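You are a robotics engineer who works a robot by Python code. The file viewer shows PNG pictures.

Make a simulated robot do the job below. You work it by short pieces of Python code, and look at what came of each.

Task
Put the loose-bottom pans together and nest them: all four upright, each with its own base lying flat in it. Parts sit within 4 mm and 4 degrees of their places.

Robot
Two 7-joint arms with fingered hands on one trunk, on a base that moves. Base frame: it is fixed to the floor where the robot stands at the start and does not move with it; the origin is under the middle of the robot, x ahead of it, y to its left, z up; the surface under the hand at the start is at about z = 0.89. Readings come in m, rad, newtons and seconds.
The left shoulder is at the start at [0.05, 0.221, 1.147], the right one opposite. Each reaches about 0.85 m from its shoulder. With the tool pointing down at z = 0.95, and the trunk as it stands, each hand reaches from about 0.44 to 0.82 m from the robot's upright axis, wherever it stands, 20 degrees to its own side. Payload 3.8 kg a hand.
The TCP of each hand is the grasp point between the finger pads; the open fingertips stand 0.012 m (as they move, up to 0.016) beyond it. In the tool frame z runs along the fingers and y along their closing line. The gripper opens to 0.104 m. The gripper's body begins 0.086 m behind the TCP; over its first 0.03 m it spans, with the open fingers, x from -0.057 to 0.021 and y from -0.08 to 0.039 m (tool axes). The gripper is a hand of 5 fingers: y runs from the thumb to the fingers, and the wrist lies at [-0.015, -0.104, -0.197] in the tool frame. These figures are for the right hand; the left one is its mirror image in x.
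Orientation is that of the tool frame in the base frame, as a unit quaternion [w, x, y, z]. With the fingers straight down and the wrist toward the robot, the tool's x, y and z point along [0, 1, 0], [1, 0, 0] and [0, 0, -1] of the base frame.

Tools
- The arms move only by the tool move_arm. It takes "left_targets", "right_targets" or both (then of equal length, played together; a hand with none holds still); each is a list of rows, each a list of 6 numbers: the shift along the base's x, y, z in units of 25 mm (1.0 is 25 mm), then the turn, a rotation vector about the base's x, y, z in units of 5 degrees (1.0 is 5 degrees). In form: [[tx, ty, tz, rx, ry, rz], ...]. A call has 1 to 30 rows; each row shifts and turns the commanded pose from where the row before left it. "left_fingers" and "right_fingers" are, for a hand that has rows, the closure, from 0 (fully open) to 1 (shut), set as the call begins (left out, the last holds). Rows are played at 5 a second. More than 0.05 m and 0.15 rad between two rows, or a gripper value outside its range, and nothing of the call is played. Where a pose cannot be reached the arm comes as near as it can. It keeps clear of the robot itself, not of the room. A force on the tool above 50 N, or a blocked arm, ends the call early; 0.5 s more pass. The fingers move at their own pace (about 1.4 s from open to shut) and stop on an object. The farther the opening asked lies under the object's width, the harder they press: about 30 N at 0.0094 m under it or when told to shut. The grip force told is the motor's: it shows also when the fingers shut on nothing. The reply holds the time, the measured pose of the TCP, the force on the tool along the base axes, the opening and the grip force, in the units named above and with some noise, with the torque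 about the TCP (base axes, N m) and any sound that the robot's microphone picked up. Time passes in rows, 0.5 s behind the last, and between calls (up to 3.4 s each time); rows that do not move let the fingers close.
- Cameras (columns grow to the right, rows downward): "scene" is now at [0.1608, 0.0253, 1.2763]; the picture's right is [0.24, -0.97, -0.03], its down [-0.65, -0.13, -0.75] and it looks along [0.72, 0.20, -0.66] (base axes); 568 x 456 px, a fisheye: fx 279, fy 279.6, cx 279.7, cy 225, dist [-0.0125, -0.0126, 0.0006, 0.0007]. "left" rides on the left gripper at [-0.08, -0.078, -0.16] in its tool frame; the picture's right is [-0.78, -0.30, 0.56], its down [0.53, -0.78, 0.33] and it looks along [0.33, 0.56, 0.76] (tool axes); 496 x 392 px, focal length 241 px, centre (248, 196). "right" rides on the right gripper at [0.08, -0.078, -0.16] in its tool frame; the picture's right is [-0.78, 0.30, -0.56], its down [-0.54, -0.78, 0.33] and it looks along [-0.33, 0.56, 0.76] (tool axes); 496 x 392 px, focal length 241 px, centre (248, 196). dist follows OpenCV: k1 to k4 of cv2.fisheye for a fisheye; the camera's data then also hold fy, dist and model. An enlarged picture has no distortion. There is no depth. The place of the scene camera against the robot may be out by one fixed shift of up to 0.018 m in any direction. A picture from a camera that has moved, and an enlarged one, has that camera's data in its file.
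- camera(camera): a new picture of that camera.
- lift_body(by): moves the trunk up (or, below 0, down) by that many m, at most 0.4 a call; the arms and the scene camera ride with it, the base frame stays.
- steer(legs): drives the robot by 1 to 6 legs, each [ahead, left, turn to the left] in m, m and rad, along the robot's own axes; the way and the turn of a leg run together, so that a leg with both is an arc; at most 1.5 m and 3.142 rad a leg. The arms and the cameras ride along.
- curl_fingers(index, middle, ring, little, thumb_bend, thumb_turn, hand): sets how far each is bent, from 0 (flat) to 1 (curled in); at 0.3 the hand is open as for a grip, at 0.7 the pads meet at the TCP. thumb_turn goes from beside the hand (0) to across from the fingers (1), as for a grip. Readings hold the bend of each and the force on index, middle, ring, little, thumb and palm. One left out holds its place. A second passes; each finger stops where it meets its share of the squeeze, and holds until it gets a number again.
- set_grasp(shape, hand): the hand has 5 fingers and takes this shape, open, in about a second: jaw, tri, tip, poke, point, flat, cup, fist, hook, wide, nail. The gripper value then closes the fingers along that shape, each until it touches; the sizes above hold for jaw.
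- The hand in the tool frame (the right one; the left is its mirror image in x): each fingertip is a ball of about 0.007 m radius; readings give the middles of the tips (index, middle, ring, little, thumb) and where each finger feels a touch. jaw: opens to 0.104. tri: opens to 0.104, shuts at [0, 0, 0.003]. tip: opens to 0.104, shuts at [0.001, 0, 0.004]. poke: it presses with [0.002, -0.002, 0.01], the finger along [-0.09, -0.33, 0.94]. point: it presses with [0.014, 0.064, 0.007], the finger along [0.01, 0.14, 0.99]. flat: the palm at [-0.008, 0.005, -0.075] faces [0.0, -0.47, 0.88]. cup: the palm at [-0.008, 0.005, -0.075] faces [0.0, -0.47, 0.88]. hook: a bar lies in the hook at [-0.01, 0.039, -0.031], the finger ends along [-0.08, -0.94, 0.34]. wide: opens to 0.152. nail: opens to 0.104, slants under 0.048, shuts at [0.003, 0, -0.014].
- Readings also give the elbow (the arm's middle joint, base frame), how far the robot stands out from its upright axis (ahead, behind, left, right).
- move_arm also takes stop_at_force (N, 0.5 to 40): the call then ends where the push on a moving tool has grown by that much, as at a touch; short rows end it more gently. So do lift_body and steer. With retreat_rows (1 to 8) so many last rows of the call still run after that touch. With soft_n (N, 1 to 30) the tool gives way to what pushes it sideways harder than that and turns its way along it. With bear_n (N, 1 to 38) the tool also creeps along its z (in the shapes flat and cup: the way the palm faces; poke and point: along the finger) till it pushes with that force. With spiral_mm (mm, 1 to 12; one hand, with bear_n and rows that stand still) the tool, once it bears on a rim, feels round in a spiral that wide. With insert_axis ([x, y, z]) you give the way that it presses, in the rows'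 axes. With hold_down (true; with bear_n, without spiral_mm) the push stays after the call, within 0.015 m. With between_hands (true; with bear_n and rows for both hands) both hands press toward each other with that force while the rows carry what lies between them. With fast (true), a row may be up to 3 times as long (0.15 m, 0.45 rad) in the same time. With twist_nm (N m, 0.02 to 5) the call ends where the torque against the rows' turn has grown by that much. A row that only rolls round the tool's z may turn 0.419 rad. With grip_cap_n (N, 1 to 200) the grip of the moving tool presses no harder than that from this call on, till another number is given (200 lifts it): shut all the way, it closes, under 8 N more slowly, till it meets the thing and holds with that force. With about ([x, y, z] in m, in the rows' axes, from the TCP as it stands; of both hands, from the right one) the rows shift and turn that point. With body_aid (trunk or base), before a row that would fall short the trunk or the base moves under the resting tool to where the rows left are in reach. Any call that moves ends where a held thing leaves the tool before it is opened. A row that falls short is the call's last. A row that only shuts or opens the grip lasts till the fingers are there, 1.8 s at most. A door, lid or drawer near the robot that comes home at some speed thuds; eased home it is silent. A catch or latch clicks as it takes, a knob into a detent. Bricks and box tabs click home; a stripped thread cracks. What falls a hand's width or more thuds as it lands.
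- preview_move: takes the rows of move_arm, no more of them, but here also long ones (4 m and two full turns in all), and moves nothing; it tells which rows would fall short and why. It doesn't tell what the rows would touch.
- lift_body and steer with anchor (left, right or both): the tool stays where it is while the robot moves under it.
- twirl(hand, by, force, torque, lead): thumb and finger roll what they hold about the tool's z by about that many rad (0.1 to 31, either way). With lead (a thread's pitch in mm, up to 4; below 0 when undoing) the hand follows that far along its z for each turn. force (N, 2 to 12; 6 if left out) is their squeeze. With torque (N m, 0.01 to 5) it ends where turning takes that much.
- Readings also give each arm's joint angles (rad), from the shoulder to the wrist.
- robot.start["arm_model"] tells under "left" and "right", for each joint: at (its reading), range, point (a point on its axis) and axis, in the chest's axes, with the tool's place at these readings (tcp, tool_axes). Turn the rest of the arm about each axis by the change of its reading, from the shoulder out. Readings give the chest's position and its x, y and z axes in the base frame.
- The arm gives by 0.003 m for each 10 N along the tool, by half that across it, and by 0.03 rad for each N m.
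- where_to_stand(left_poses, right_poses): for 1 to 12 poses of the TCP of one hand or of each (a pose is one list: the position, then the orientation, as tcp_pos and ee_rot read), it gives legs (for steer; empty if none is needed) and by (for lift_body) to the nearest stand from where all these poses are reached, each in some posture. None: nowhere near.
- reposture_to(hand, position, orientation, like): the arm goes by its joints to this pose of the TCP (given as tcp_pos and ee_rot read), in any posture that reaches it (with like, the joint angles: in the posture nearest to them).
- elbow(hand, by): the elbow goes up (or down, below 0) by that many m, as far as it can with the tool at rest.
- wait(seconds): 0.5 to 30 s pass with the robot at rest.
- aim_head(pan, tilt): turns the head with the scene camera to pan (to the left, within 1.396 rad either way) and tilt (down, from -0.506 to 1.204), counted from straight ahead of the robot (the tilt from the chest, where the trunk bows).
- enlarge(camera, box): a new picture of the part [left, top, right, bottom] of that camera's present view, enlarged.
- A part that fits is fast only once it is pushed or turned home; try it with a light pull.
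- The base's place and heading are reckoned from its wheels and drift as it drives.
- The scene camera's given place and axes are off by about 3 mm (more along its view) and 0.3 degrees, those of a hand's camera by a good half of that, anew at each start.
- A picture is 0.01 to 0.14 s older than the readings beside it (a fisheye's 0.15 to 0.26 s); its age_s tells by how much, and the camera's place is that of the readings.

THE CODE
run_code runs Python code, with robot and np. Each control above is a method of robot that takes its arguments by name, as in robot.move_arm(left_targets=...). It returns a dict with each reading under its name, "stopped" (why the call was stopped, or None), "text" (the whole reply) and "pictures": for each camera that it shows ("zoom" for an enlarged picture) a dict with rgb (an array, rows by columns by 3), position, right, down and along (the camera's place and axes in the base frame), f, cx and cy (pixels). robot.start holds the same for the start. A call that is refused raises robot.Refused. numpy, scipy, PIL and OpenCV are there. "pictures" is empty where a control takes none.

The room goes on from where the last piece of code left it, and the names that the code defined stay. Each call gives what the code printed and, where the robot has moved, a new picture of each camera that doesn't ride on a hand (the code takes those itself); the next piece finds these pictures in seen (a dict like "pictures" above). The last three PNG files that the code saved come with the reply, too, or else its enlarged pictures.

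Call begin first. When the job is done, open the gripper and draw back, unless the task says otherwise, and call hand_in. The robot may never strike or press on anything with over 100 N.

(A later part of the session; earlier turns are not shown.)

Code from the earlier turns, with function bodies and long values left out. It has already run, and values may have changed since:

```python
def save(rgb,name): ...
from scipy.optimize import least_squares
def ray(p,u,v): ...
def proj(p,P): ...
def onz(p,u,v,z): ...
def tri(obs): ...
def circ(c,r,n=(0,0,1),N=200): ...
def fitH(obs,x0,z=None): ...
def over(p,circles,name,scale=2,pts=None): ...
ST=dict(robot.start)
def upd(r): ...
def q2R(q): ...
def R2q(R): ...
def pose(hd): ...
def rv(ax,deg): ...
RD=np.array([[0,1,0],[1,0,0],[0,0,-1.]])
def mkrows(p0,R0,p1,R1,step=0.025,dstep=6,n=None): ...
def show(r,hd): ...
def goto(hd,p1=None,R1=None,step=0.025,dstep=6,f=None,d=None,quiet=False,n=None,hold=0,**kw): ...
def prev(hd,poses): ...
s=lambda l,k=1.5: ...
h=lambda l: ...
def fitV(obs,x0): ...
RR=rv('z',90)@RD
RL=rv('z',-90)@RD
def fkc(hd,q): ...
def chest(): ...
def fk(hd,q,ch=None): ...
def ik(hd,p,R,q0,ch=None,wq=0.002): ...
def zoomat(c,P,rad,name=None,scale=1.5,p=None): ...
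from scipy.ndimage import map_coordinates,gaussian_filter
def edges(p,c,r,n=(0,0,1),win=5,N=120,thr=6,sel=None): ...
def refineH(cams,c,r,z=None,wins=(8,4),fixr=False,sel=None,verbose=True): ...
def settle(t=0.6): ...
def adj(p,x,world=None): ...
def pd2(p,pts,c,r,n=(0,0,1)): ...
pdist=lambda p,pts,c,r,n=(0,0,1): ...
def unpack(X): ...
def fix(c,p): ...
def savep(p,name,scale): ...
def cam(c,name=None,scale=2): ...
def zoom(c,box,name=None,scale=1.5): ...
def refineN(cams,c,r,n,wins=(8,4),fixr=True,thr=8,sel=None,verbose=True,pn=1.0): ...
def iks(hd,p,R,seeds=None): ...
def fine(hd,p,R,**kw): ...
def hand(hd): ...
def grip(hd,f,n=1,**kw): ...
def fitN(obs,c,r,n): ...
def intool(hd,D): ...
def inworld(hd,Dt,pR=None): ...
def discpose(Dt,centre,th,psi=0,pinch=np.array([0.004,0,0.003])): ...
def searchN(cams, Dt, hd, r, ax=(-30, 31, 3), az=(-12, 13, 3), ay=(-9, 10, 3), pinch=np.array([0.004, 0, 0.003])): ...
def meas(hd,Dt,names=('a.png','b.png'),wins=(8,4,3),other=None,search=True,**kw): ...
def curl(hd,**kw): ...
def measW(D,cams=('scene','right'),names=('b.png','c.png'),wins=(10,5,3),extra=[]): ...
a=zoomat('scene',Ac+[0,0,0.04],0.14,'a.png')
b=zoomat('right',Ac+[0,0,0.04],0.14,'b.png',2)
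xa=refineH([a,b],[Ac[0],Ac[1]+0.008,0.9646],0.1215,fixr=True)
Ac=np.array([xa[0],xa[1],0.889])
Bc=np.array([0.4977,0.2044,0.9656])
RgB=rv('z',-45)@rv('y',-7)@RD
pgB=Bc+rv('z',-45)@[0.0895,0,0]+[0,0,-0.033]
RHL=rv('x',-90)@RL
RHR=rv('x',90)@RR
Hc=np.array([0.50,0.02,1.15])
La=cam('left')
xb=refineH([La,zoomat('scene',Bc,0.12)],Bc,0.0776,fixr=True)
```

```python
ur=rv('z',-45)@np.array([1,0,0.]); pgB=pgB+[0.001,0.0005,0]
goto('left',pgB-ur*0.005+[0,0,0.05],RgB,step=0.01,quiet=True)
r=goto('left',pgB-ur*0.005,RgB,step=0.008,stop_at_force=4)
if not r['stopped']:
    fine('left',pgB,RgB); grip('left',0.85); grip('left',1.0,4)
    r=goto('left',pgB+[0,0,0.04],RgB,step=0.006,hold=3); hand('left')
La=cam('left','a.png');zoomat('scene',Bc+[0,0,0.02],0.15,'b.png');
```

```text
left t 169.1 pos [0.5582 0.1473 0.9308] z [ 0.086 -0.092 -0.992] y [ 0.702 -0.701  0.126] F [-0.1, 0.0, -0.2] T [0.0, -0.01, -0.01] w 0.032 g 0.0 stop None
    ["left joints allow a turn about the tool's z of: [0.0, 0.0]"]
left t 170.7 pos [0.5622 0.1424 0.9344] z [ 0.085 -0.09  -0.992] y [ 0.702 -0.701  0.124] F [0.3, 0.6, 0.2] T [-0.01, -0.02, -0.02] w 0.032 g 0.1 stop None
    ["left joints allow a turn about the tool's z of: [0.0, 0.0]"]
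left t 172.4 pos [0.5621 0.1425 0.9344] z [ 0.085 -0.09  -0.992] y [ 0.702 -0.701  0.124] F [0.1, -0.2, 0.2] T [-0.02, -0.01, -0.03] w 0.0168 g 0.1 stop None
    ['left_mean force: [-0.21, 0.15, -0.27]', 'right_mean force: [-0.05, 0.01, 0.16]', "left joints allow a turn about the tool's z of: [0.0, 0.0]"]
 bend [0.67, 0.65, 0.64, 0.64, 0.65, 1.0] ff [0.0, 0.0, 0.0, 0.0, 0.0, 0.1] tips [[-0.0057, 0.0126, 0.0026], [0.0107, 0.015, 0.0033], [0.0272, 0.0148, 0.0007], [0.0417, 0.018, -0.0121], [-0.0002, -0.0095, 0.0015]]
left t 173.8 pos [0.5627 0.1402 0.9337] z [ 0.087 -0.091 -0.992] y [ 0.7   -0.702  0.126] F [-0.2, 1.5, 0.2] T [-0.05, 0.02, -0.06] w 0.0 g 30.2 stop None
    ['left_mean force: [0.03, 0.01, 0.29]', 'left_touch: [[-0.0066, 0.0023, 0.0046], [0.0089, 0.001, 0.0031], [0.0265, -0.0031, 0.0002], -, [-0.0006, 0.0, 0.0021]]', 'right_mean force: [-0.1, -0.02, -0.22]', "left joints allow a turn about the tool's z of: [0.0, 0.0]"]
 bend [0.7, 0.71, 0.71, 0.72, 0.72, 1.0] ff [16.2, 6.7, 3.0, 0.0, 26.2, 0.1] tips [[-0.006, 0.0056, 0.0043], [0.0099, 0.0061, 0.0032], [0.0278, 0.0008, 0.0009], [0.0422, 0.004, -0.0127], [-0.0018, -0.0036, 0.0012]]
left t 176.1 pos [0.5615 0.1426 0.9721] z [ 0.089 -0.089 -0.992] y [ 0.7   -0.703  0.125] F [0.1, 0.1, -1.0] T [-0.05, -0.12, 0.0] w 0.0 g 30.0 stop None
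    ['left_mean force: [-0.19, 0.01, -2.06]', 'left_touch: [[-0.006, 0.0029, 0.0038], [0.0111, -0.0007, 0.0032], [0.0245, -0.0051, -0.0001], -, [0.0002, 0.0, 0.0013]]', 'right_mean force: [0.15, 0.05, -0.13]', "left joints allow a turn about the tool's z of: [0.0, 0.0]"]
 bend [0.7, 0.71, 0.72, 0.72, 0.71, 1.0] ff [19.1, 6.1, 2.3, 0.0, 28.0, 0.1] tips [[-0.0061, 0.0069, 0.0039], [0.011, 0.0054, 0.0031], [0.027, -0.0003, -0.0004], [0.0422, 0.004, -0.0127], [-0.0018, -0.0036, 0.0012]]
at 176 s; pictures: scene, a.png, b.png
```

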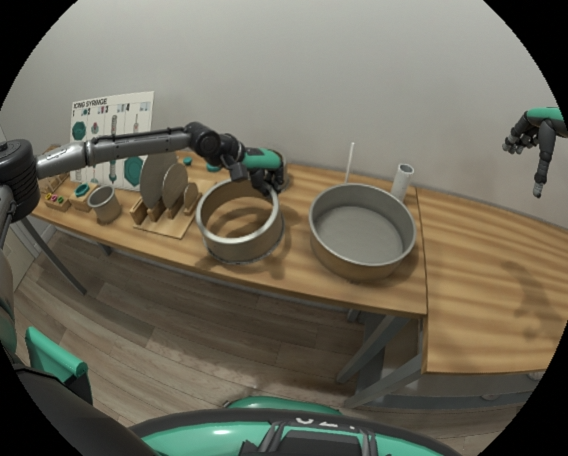

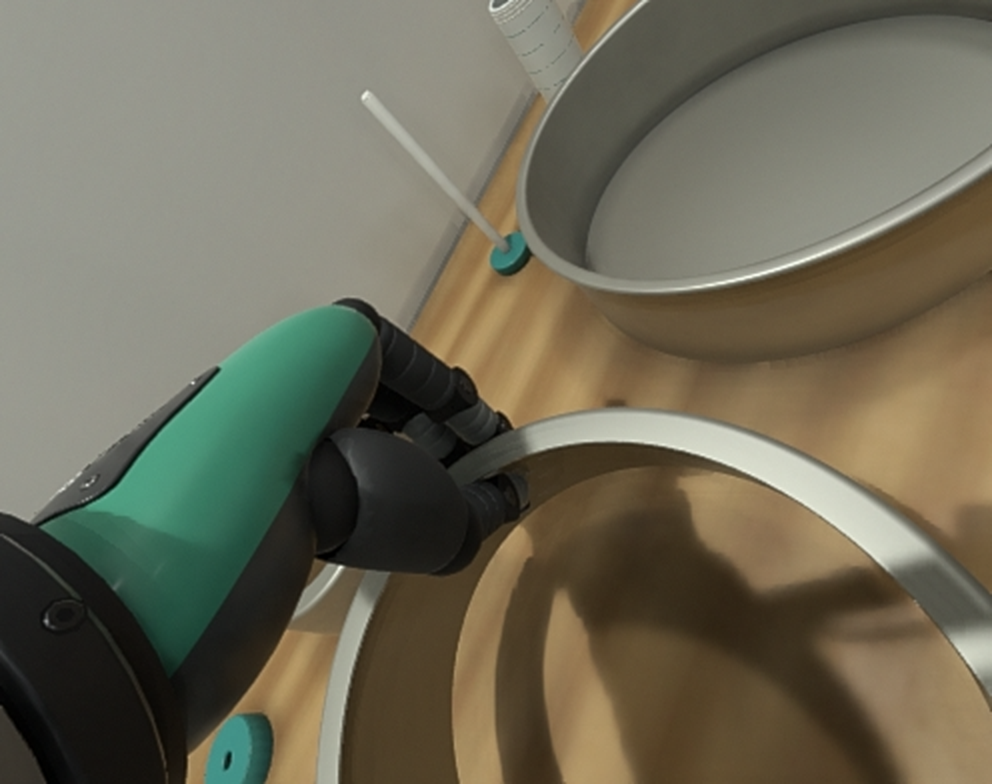

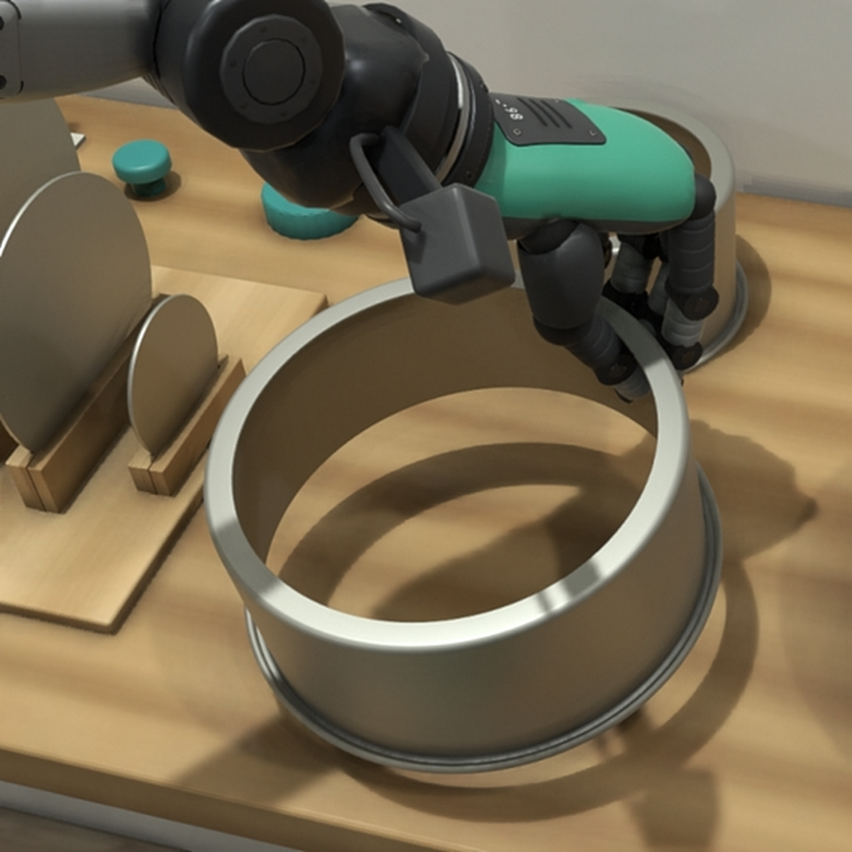

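```python
RR_={'A':0.1143,'B':0.0889,'C':0.0635,'D':0.0381}
def rcircs(G):
    c,R,n=G; return [(c+n*0.0007,R-0.0112,n),(c+n*0.0752,R+0.0072,n)]
def ringfit(cams,G,wins=(10,5,3),thr=10,verbose=True,level=False):
    c,R,n0=G; n0=np.array(n0,float)/np.linalg.norm(n0); a=np.cross(n0,[0.3,0.5,0.8]);a/=np.linalg.norm(a);b=np.cross(n0,a)
    def GG(x):
        n=n0+a*x[3]*10+b*x[4]*10; return x[:3],R,n/np.linalg.norm(n)
    x=np.r_[c,0,0]
    for w in wins:
        obs=[(p,j,edges(p,*cc,win=max(2,w*p['f']/500),thr=thr,N=90)) for p in cams for j,cc in enumerate(rcircs(GG(x)))]; obs=[o for o in obs if len(o[2])>3]
        def f(x):
            cs=rcircs(GG(x)); return np.r_[np.concatenate([pd2(p,e,*cs[j])/p['f']*300 for p,j,e in obs]),x[3:]*(1e4 if level else 1)]
        s_=least_squares(f,x,loss='cauchy',f_scale=0.5,x_scale=0.001); x=s_.x
    if verbose: print('ring',GG(x)[0],GG(x)[2],'n',[len(o[2]) for o in obs],'inl',np.mean(abs(s_.fun)<0.5).round(2))
    return GG(x)
def ringsearch(cams,Gt,hd,ax=(-15,16,3),az=(-15,16,3),ay=(-12,13,3),pinch=np.array([0.003,0,0.003])):
    p0,R0=pose(hd); Gs=[]
    for p in cams:
        im=gaussian_filter(p['rgb'].astype(float),(p['f']/250,p['f']/250,0)); v=np.dstack([im.mean(2),2*(im[...,0]-im[...,2])])
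        Gs.append((np.gradient(v,axis=1)*p['f']/250,np.gradient(v,axis=0)*p['f']/250))
    best=[]
    for a in np.arange(*ax):
      for b in np.arange(*az):
        for c in np.arange(*ay):
            M=rv('x',a)@rv('z',b)@rv('y',c); G=(p0+R0@(pinch+M@(Gt[0]-pinch)),Gt[1],R0@M@Gt[2]); sc=0
            for cc in rcircs(G):
              P=circ(*cc,40)
              for p,(gx,gy) in zip(cams,Gs):
                q=proj(p,P); t=np.roll(q,-1,0)-np.roll(q,1,0); t/=np.linalg.norm(t,axis=1)[:,None]+1e-9
                H,W=gx.shape[:2]; ok=(q[:,0]>0)&(q[:,0]<W-1)&(q[:,1]>0)&(q[:,1]<H-1); i=q[ok].round().astype(int); t=t[ok]
                g=np.linalg.norm(gx[i[:,1],i[:,0]]*t[:,1:2]-gy[i[:,1],i[:,0]]*t[:,0:1],axis=1); sc+=np.minimum(g,10).sum()
            best.append((sc,a,b,c,G))
    best.sort(key=lambda x:-x[0]); print([(round(b[0]),*map(int,b[1:4])) for b in best[:3]]); return best[0][4]
def measR(hd,Gt,other=None,search=True,**kw):
    settle(0.6); G=inworld(hd,Gt); mid=G[0]+G[2]*0.038; rad=G[1]*1.3+0.03
    cs=[cam(hd),zoomat('scene',mid,rad)]
    if other: cs.append(zoomat(other,mid,rad))
    if search: G=ringsearch(cs,Gt,hd,**kw)
    G=ringfit(cs,G); Gn=intool(hd,G); print('tool',Gn[0],Gn[2])
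    for c,nm,sc in zip(cs,('a.png','b.png','c.png'),(2,1.5,1.5)): over(c,rcircs(G),nm,sc)
    return Gn,G,cs
Gt=(RgB.T@(Bc+[0.001,0.0005,0]-pgB),0.0889,RgB.T@np.array([0,0,-1.]))
goto('left',pgB+[-0.01,-0.01,0.14],RgB,step=0.012)
Gt,G,cs=measR('left',Gt)
```

```text
left t 178.3 pos [0.5518 0.1322 1.0752] z [ 0.082 -0.085 -0.993] y [ 0.7   -0.704  0.118] F [-0.2, -0.6, -1.3] T [-0.11, -0.08, 0.02] w 0.0 g 29.9 stop None
    ['left_touch: [[-0.0067, 0.0025, 0.004], [0.0089, 0.0007, 0.0022], [0.0246, -0.0053, -0.0001], -, [0.0, 0.0006, 0.0019]]', "left joints allow a turn about the tool's z of: [2.094, -3.316]"]
[(889, -6, -9, 3), (888, -9, -9, 0), (882, -6, -6, -3)]
ring [0.4772 0.1881 1.0958] [ 0.1249 -0.0496 -0.9909] n [21, 81, 49] inl 0.93
tool [-0.0139 -0.0891 -0.0317] [0.0548 0.0052 0.9985]
at 179 s; pictures: scene, a.png, b.png
```

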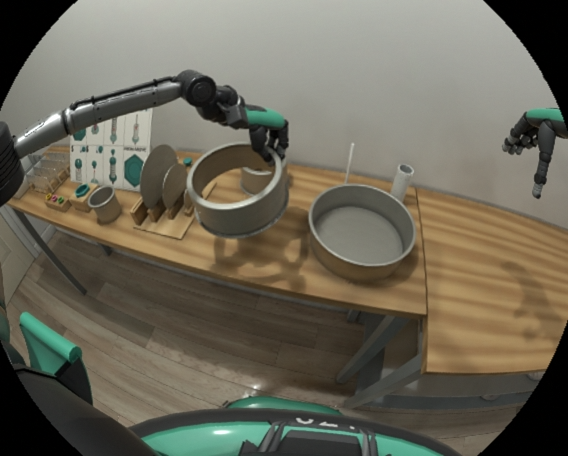

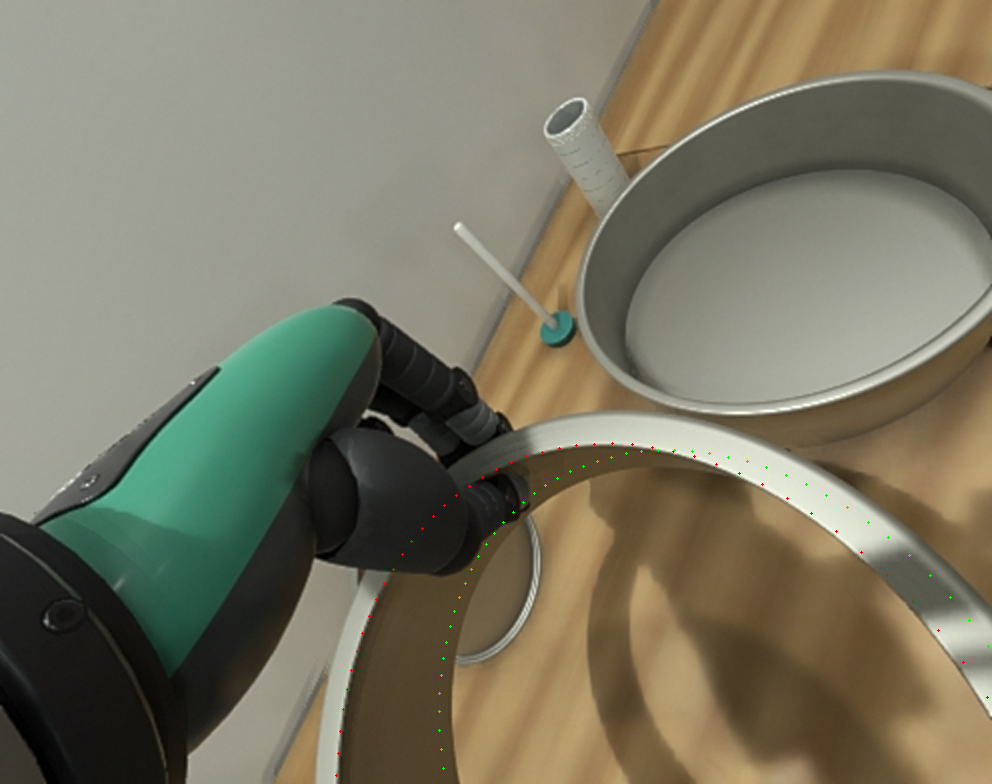

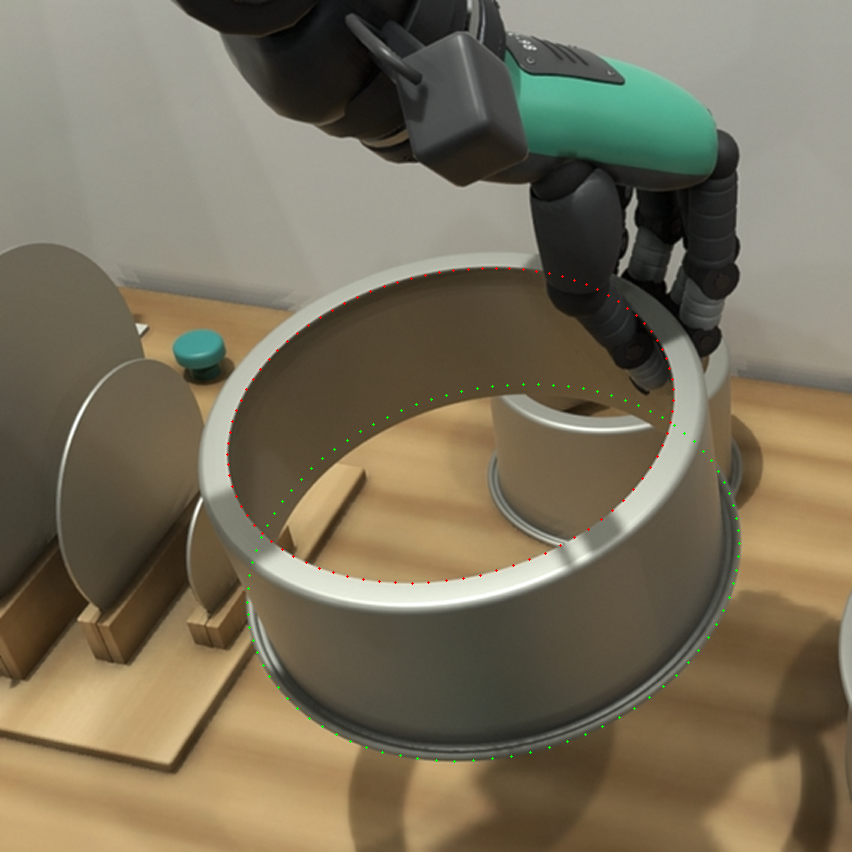

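```python
def unit(v): v=np.array(v,float); return v/np.linalg.norm(v)
def ringpose(Gt,mid,nw,ew,pinch=np.array([0.003,0,0.003])):
    n=unit(Gt[2]); e=pinch-Gt[0]; e=unit(e-n*(e@n)); nw=unit(nw); ew=unit(np.array(ew)-nw*(np.array(ew)@nw))
    R=np.c_[ew,nw,np.cross(ew,nw)]@np.c_[e,n,np.cross(e,n)].T
    return np.array(mid)-R@(Gt[0]+n*0.038),R
Hc=np.array([0.50,0.04,1.14])
P1=ringpose(Gt,[0.50,0.12,1.13],[0,-1,-1],[0.25,-1,1]); P2=ringpose(Gt,Hc,[0,-1,-0.08],[0.25,0,1])
prev('left',[P1,P2])
goto('left',*P1,step=0.015,dstep=3); goto('left',*P2,step=0.015,dstep=3); hand('left'); print(ST['left_joint angles'])
RHR2=rv('y',-20)@RHR
PR=(np.array([0.47,-0.12,1.225]),RHR2)
prev('right',[([0.47,-0.2,1.2],rv('z',70)@RD),PR])
```

```text
5 every row is in reach
left fingertips at the last pose, as now bent (base frame): [[0.512, 0.033, 1.234], [0.528, 0.034, 1.231], [0.545, 0.036, 1.225], [0.56, 0.047, 1.227], [0.516, 0.036, 1.223]]
left t 183.3 pos [0.5097 0.0601 1.1962] z [-0.054 -0.704 -0.708] y [ 0.016 -0.71   0.704] F [-0.5, 0.8, -2.9] T [-0.09, -0.01, 0.04] w 0.0 g 30.3 stop None
    ['left_touch: [[-0.0053, 0.0022, 0.005], [0.0093, 0.0002, 0.0026], [0.0256, -0.004, 0.0], -, [0.0002, -0.0002, 0.0022]]', "left joints allow a turn about the tool's z of: [1.222, -4.189]"]
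left t 186.6 pos [0.5192 0.0379 1.2275] z [-0.051 -0.995 -0.083] y [ 0.08  -0.087  0.993] F [-0.5, 0.0, -2.4] T [-0.03, -0.03, 0.01] w 0.0 g 29.8 stop None
    ['left_touch: [[-0.0058, 0.0016, 0.0041], [0.0104, 0.0003, 0.0026], [0.0265, -0.0041, 0.0008], -, [0.0004, -0.0005, 0.0024]]', "left joints allow a turn about the tool's z of: [1.047, -4.363]"]
 bend [0.7, 0.71, 0.72, 0.72, 0.71, 1.0] ff [17.5, 5.1, 3.5, 0.0, 27.9, 0.0] tips [[-0.0062, 0.0062, 0.0043], [0.0107, 0.0047, 0.0031], [0.0278, -0.0003, 0.0005], [0.0422, 0.004, -0.0127], [-0.0008, -0.005, 0.002]]
[0.716, 0.314, -0.339, 1.281, 2.546, -1.225, -1.346]
7 every row is in reach
right fingertips at the last pose, as now bent (base frame): [[0.444, -0.116, 1.279], [0.46, -0.115, 1.284], [0.476, -0.119, 1.291], [0.491, -0.138, 1.293], [0.49, -0.117, 1.17]]
at 187 s; pictures: scene
```

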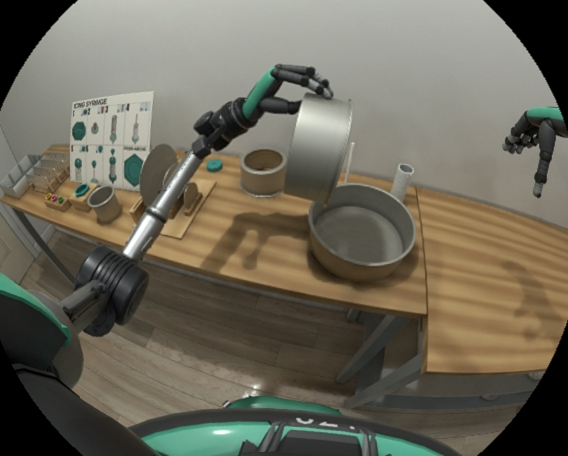

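```python
goto('right',[0.47,-0.2,1.22],rv('z',70)@RD,f=0.6)
fine('right',*PR,dstep=5); print(ST['right_joint angles'])
Gt,G,cs=measR('left',Gt,other='right',ax=(-12,13,3),az=(-6,7,3),ay=(-6,7,3))
```

```text
right t 189.6 pos [ 0.4719 -0.1995  1.2216] z [-0.003 -0.006 -1.   ] y [ 0.344  0.939 -0.006] F [-0.3, 0.3, -0.3] T [0.02, -0.01, 0.03] w 0.0426 g 0.0 stop None
    ['left_touch: [[-0.0054, 0.0012, 0.0031], [0.0099, -0.0004, 0.0029], [0.0243, -0.0035, -0.0002], -, [-0.0003, -0.0005, 0.0021]]', "right joints allow a turn about the tool's z of: [3.665, -1.571]"]
right t 195.2 pos [ 0.469  -0.1208  1.2253] z [-0.002  1.    -0.003] y [-0.348  0.002  0.938] F [0.6, -0.3, 0.7] T [0.0, -0.02, -0.01] w 0.0426 g 0.0 stop None
    ['left_touch: [[-0.0063, 0.0022, 0.0044], [0.0099, 0.0007, 0.003], [0.0249, -0.0046, 0.0003], -, [0.0003, -0.0002, 0.0023]]', "right joints allow a turn about the tool's z of: [1.92, -1.396]"]
[0.663, 0.487, -0.304, 1.323, 2.763, -1.517, -1.728]
[(949, 3, 3, -3), (900, 12, 0, 3), (854, 9, 6, 3)]
ring [0.5085 0.0828 1.1425] [-0.026  -0.9932 -0.1136] n [17, 29, 32, 57, 42] inl 0.64
tool [-0.0069 -0.09   -0.0382] [ 0.025  -0.0275  0.9993]
at 196 s; pictures: scene, a.png, b.png, c.png
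```

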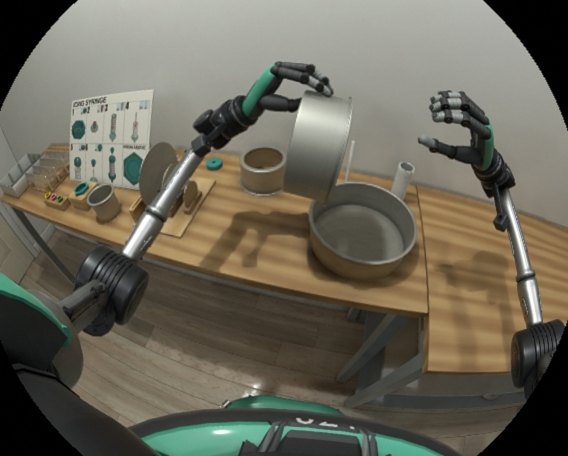

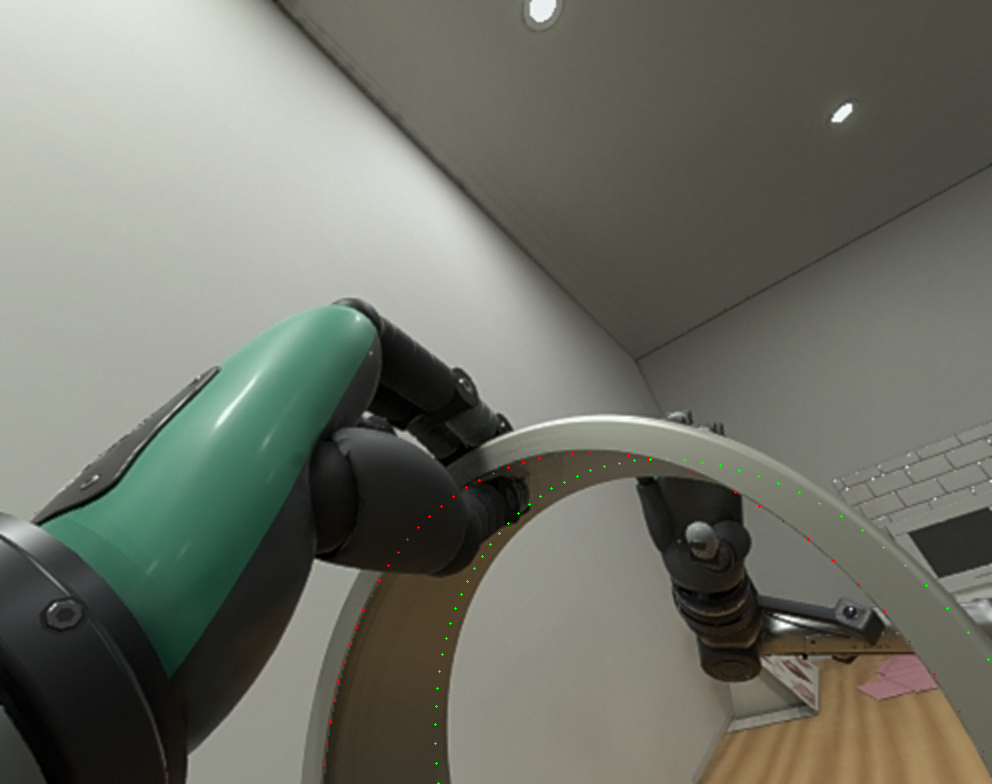

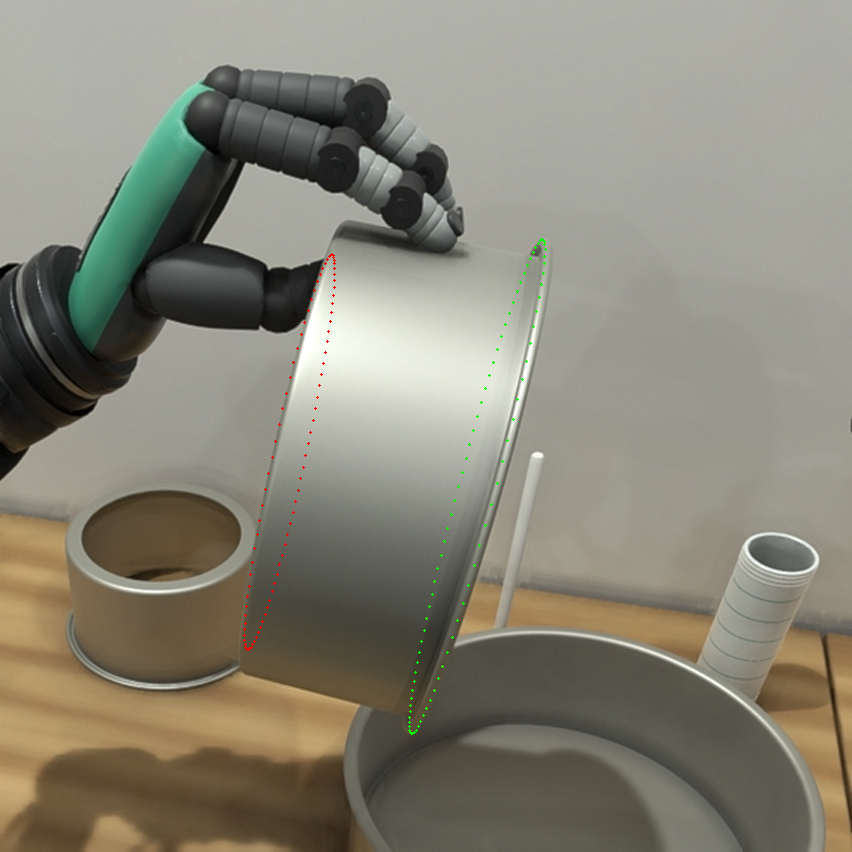

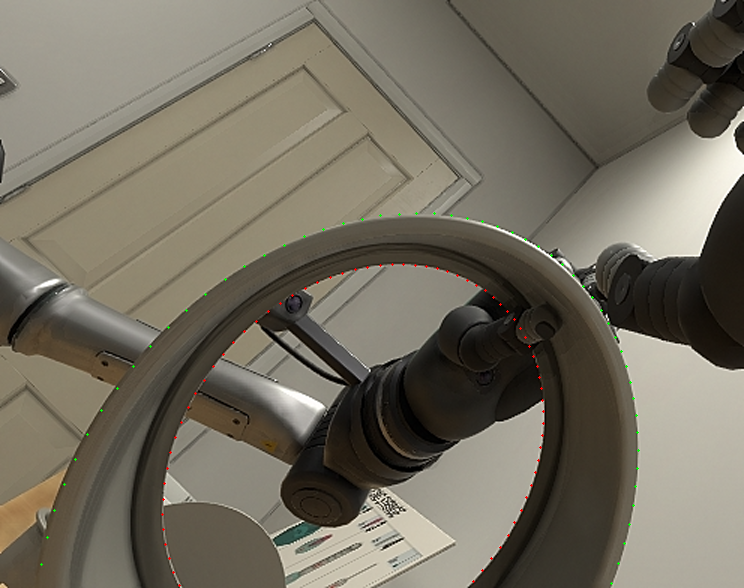

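```python
P2=ringpose(Gt,G[0]+G[2]*0.038,G[2],[0.36,0,1]); fine('left',*P2,dstep=2)
Gt,G,cs=measR('left',Gt,other='right',ax=(-4,5,2),az=(-6,7,2),ay=(-4,5,2))
def wallgrasp(hd,G,ew,axial,tilt=8,yaw=4,fromlip=False):
    c,R,n=G; e=unit(np.array(ew)-n*(np.array(ew)@n)); m=-n if fromlip else n
    t=np.radians(tilt); y=e*np.cos(t)-m*np.sin(t); z=-m*np.cos(t)-e*np.sin(t); M=np.c_[np.cross(y,z),y,z]
    M=M@rv('z',-yaw if hd=='right' else yaw)
    return c+n*axial+e*(R+0.0006),M
pr,Rr=wallgrasp('right',G,[-0.40,0,1],0.046); print(pr,Rr,Rr.T@(G[0]-pr),pose('left')[0])
prev('right',[(pr+G[2]*0.06,Rr),(pr,Rr)])
```

```text
left t 197.8 pos [0.5359 0.0369 1.2248] z [-0.042 -0.996 -0.082] y [ 0.245 -0.089  0.965] F [0.0, -0.2, -1.4] T [-0.03, -0.03, -0.03] w 0.0 g 29.9 stop None
    ['left_touch: [[-0.0062, 0.001, 0.0034], [0.0092, 0.0002, 0.0023], [0.0252, -0.0045, -0.0001], -, [0.0, -0.0012, 0.0011]]', "left joints allow a turn about the tool's z of: [1.047, -4.014]"]
[(1027, 0, 0, 0), (1015, 2, 2, 4), (987, 2, 2, 2)]
ring [0.5097 0.0812 1.1427] [-0.028  -0.9926 -0.1182] n [25, 28, 33, 56, 40] inl 0.6
tool [-0.006  -0.0897 -0.0365] [ 0.0221 -0.0336  0.9992]
[0.4748 0.0267 1.2197] [[-0.8982 -0.4322  0.08  ]
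 [ 0.0673  0.0448  0.9967]
 [-0.4344  0.9007 -0.0112]] [ 0.0057 -0.082   0.058 ] [0.5358 0.0369 1.225 ]
2 every row is in reach
right fingertips at the last pose, as now bent (base frame): [[0.458, 0.031, 1.241], [0.473, 0.03, 1.248], [0.487, 0.025, 1.256], [0.498, 0.012, 1.263], [0.487, 0.027, 1.192]]
at 199 s; pictures: scene, a.png, b.png, c.png
```

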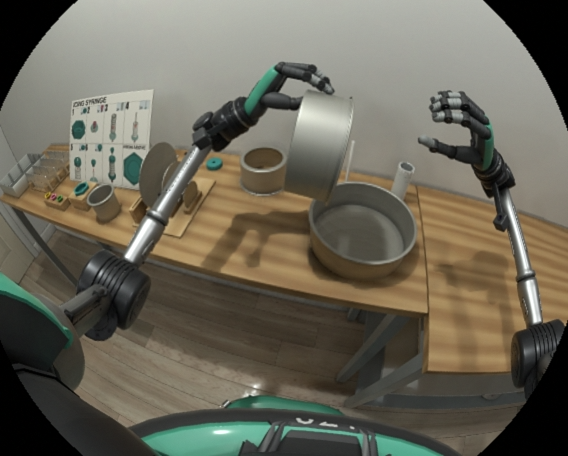

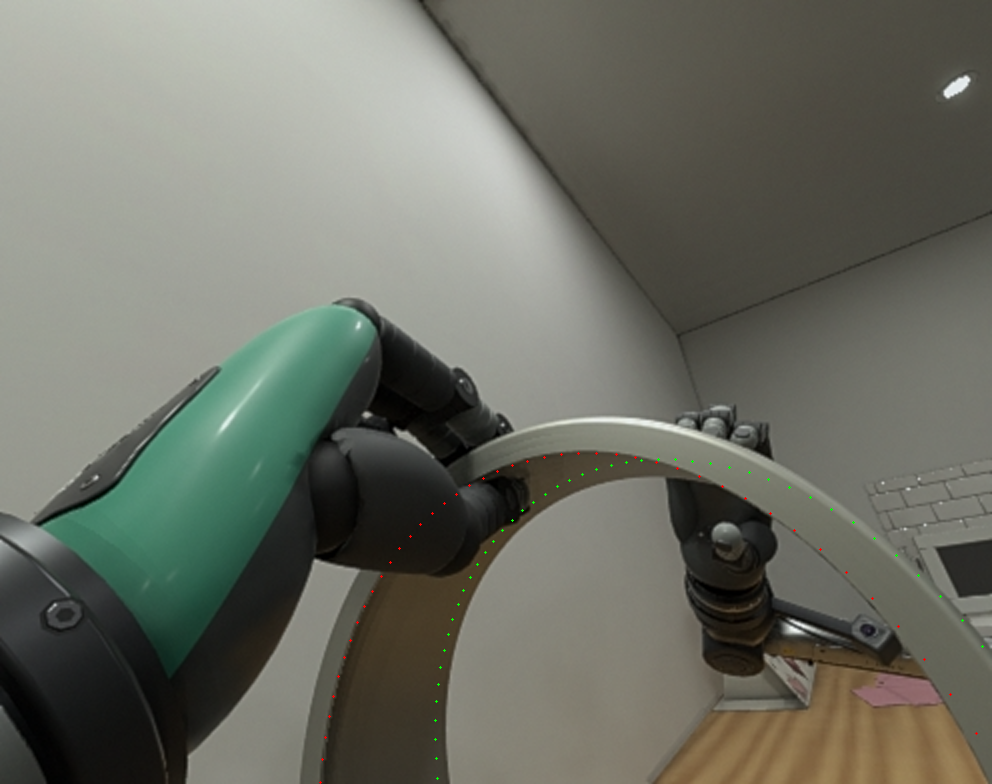

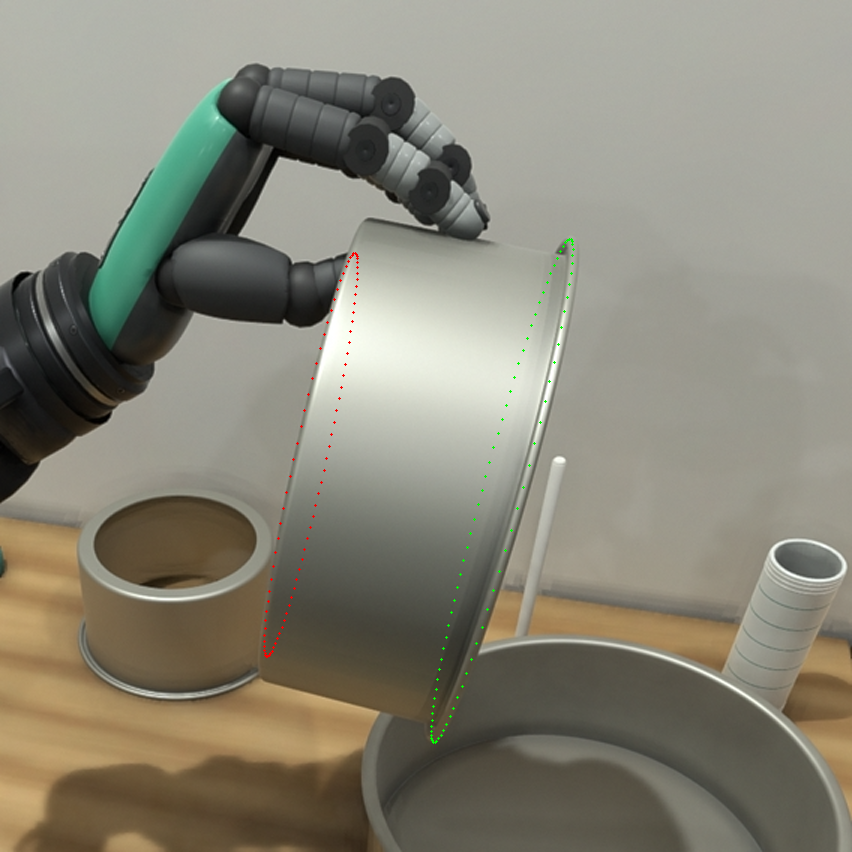

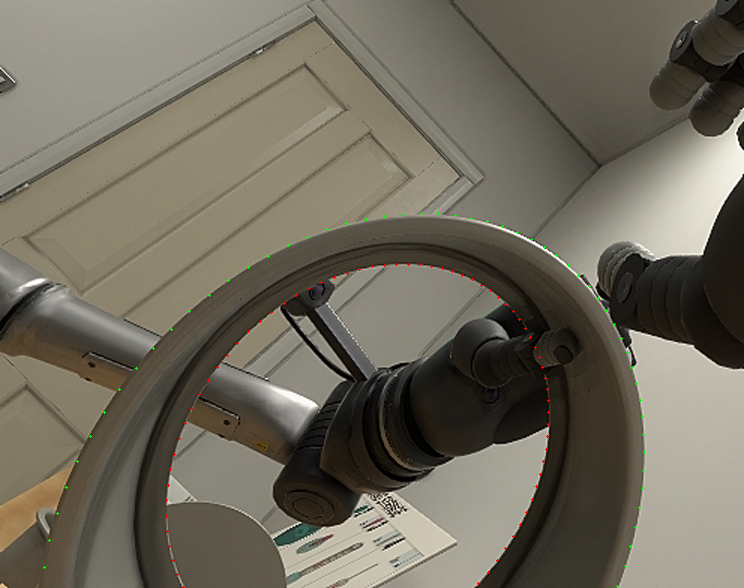

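```python
r=fine('right',pr+G[2]*0.06,Rr)
r=fine('right',pr,Rr,step=0.008,stop_at_force=4); print(ST['right_joint angles'])
if not r['stopped']:
    grip('right',0.85); grip('right',1.0,4); hand('left')
zoomat('scene',G[0]+G[2]*0.038+[0,0,0.04],0.15,'b.png'); cam('right','c.png');
```

```text
right t 201.2 pos [ 0.4722 -0.0345  1.2133] z [ 0.086  0.996 -0.007] y [-0.431  0.043  0.901] F [0.1, -0.1, -0.2] T [0.05, 0.03, -0.02] w 0.0426 g 0.1 stop None
    ['left_touch: [[-0.0057, 0.0003, 0.003], [0.0097, -0.0005, 0.003], [0.025, -0.0042, 0.0002], -, [-0.0002, -0.0004, 0.0022]]', "right joints allow a turn about the tool's z of: [1.92, -1.571]"]
right t 205.9 pos [0.4757 0.0285 1.2199] z [ 0.075  0.997 -0.006] y [-0.433  0.038  0.901] F [0.3, 0.2, -0.1] T [0.03, 0.02, 0.01] w 0.0426 g 0.1 stop None
    ['left_touch: [[-0.0059, 0.0005, 0.0044], [0.0099, -0.0007, 0.0024], [0.0259, -0.0038, 0.0003], -, [0.0002, -0.0019, 0.002]]', "right joints allow a turn about the tool's z of: [1.92, -1.571]"]
[0.644, 0.122, -0.279, 1.37, 2.377, -1.363, -1.82]
right t 208.0 pos [0.4757 0.0285 1.22  ] z [ 0.076  0.997 -0.007] y [-0.436  0.04   0.899] F [0.6, 0.0, 0.5] T [0.01, 0.0, 0.0] w 0.015 g 0.1 stop None
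    ['left_mean force: [-0.19, 0.01, -1.91]', 'left_touch: [[-0.006, 0.0011, 0.0019], [0.0114, 0.0006, 0.0033], [0.0264, -0.0033, -0.0002], -, [0.0005, -0.0009, 0.0021]]', 'right_mean force: [0.0, 0.13, -0.21]', "right joints allow a turn about the tool's z of: [1.92, -1.571]"]
 bend [0.65, 0.65, 0.64, 0.64, 0.65, 1.0] ff [0.0, 0.0, 0.0, 0.1, 0.0, 0.1] tips [[0.0054, 0.0141, 0.0036], [-0.012, 0.0136, 0.0044], [-0.0283, 0.0168, -0.0001], [-0.0428, 0.0178, -0.0117], [0.0004, -0.0137, 0.003]]
right t 209.6 pos [0.4761 0.0288 1.22  ] z [ 0.076  0.997 -0.004] y [-0.435  0.037  0.9  ] F [1.9, 1.2, -0.8] T [0.04, -0.02, 0.02] w 0.0 g 30.1 stop None
    ['left_mean force: [-0.39, -0.3, -1.86]', 'left_touch: [[-0.0061, 0.0009, 0.0042], [0.0101, 0.0003, 0.0031], [0.0254, -0.0042, -0.0011], -, [0.0, -0.0003, 0.002]]', 'right_mean force: [0.44, 0.44, 0.16]', 'right_touch: [[0.0044, 0.0028, 0.0041], [-0.0109, 0.0009, 0.0044], [-0.0258, -0.0038, 0.0017], -, [-0.001, -0.0007, 0.001]]', "right joints allow a turn about the tool's z of: [1.92, -1.571]"]
 bend [0.7, 0.71, 0.71, 0.71, 0.71, 1.0] ff [15.6, 6.8, 1.9, 0.1, 25.3, 0.0] tips [[0.0045, 0.006, 0.0039], [-0.011, 0.0062, 0.0024], [-0.0279, 0.0024, 0.0], [-0.0417, 0.0032, -0.0124], [0.0005, -0.0045, 0.0027]]
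 bend [0.7, 0.71, 0.72, 0.72, 0.71, 1.0] ff [16.4, 4.9, 2.6, 0.0, 26.6, 0.0] tips [[-0.0065, 0.0048, 0.0035], [0.0102, 0.0053, 0.0034], [0.0282, 0.0014, -0.0008], [0.0422, 0.004, -0.0127], [-0.0008, -0.005, 0.002]]
at 210 s; pictures: scene, b.png, c.png
```

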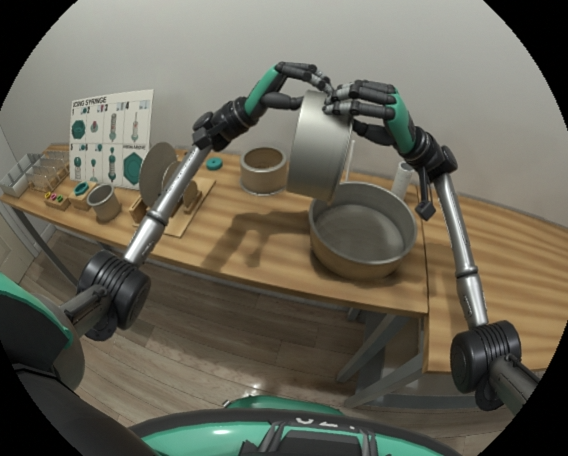

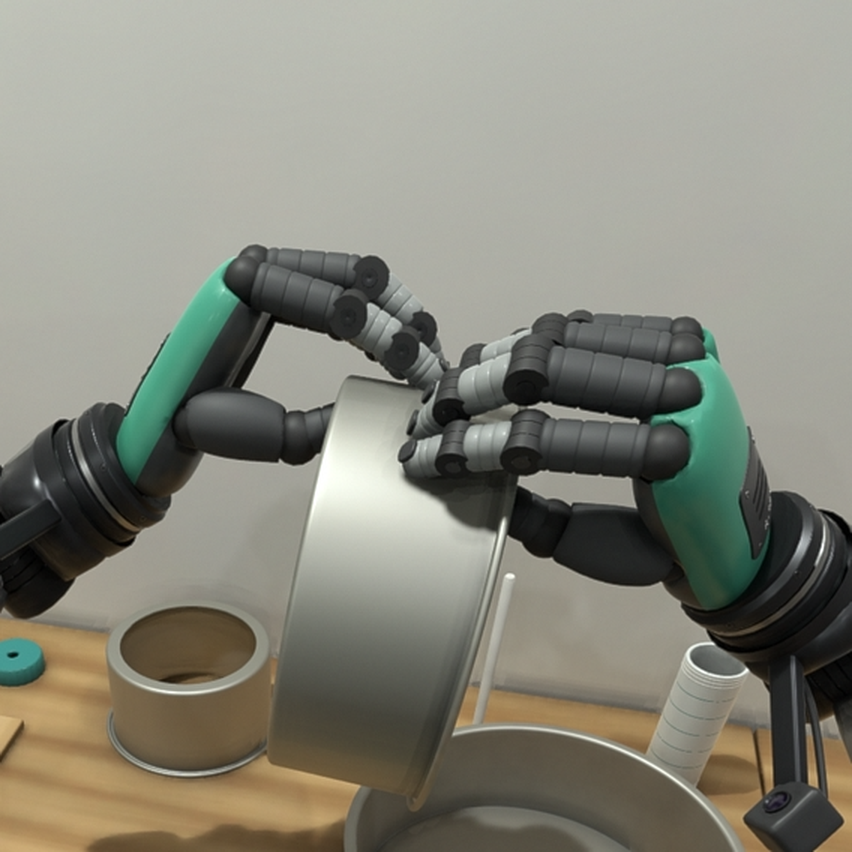

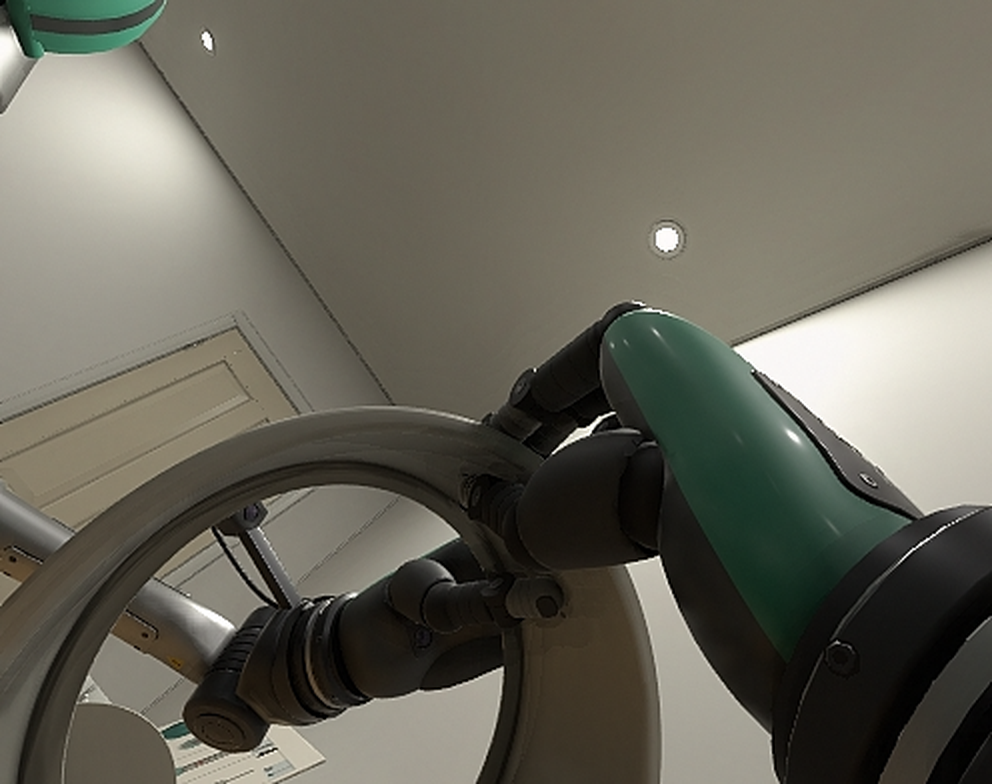

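```python
Gr=intool('right',G)
grip('left',0.5,3); hand('right')
p,R=pose('left')
r=goto('left',p-R[:,2]*0.08,R,step=0.01,stop_at_force=3)
Gr,G,cs=measR('right',Gr,other='left',ax=(-12,13,3),az=(-9,10,3),ay=(-6,7,3))
```

```text
left t 211.6 pos [0.5358 0.037  1.2253] z [-0.039 -0.996 -0.081] y [ 0.245 -0.088  0.965] F [0.5, 0.2, 0.0] T [-0.06, 0.02, -0.02] w 0.0518 g 0.2 stop None
    ['left_mean force: [-0.61, -0.2, -0.89]', 'right_mean force: [0.73, 0.38, 0.09]', 'right_touch: [[0.0073, 0.0032, 0.0045], [-0.0074, 0.0009, 0.0028], [-0.0256, -0.0064, -0.001], -, [0.0013, 0.001, 0.0015]]', "left joints allow a turn about the tool's z of: [1.047, -4.014]"]
 bend [0.5, 0.5, 0.5, 0.5, 0.5, 1.0] ff [0.0, 0.0, 0.1, 0.0, 0.1, 0.0] tips [[-0.0059, 0.0337, 0.0039], [0.0117, 0.0326, 0.0031], [0.0279, 0.033, -0.0006], [0.0417, 0.0353, -0.0124], [0.0001, -0.0337, 0.0023]]
 bend [0.7, 0.71, 0.72, 0.71, 0.72, 1.0] ff [17.1, 6.0, 0.5, 0.0, 25.9, 0.1] tips [[0.0061, 0.0066, 0.0041], [-0.0098, 0.0049, 0.0033], [-0.0273, -0.0012, 0.0], [-0.0417, 0.0032, -0.0124], [0.0027, -0.0036, 0.002]]
left t 215.2 pos [0.538  0.1176 1.2311] z [-0.041 -0.996 -0.08 ] y [ 0.245 -0.088  0.965] F [0.7, 0.1, 0.2] T [0.02, 0.01, -0.01] w 0.0522 g 0.0 stop None
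    ['right_touch: [[0.0061, 0.0027, 0.0037], [-0.0079, 0.0003, 0.0023], [-0.0254, -0.0061, -0.0019], -, [0.0007, -0.0001, 0.0013]]', "left joints allow a turn about the tool's z of: [0.873, -3.665]"]
[(942, 12, 3, 6), (932, 12, 6, 6), (889, 12, 9, 0)]
ring [0.5002 0.0594 1.1293] [-0.0802 -0.9876  0.135 ] n [38, 21, 22, 39, 41, 14] inl 0.51
tool [ 0.0197 -0.091   0.0335] [-0.0507  0.1187 -0.9916]
at 216 s; pictures: scene, a.png, b.png, c.png
```

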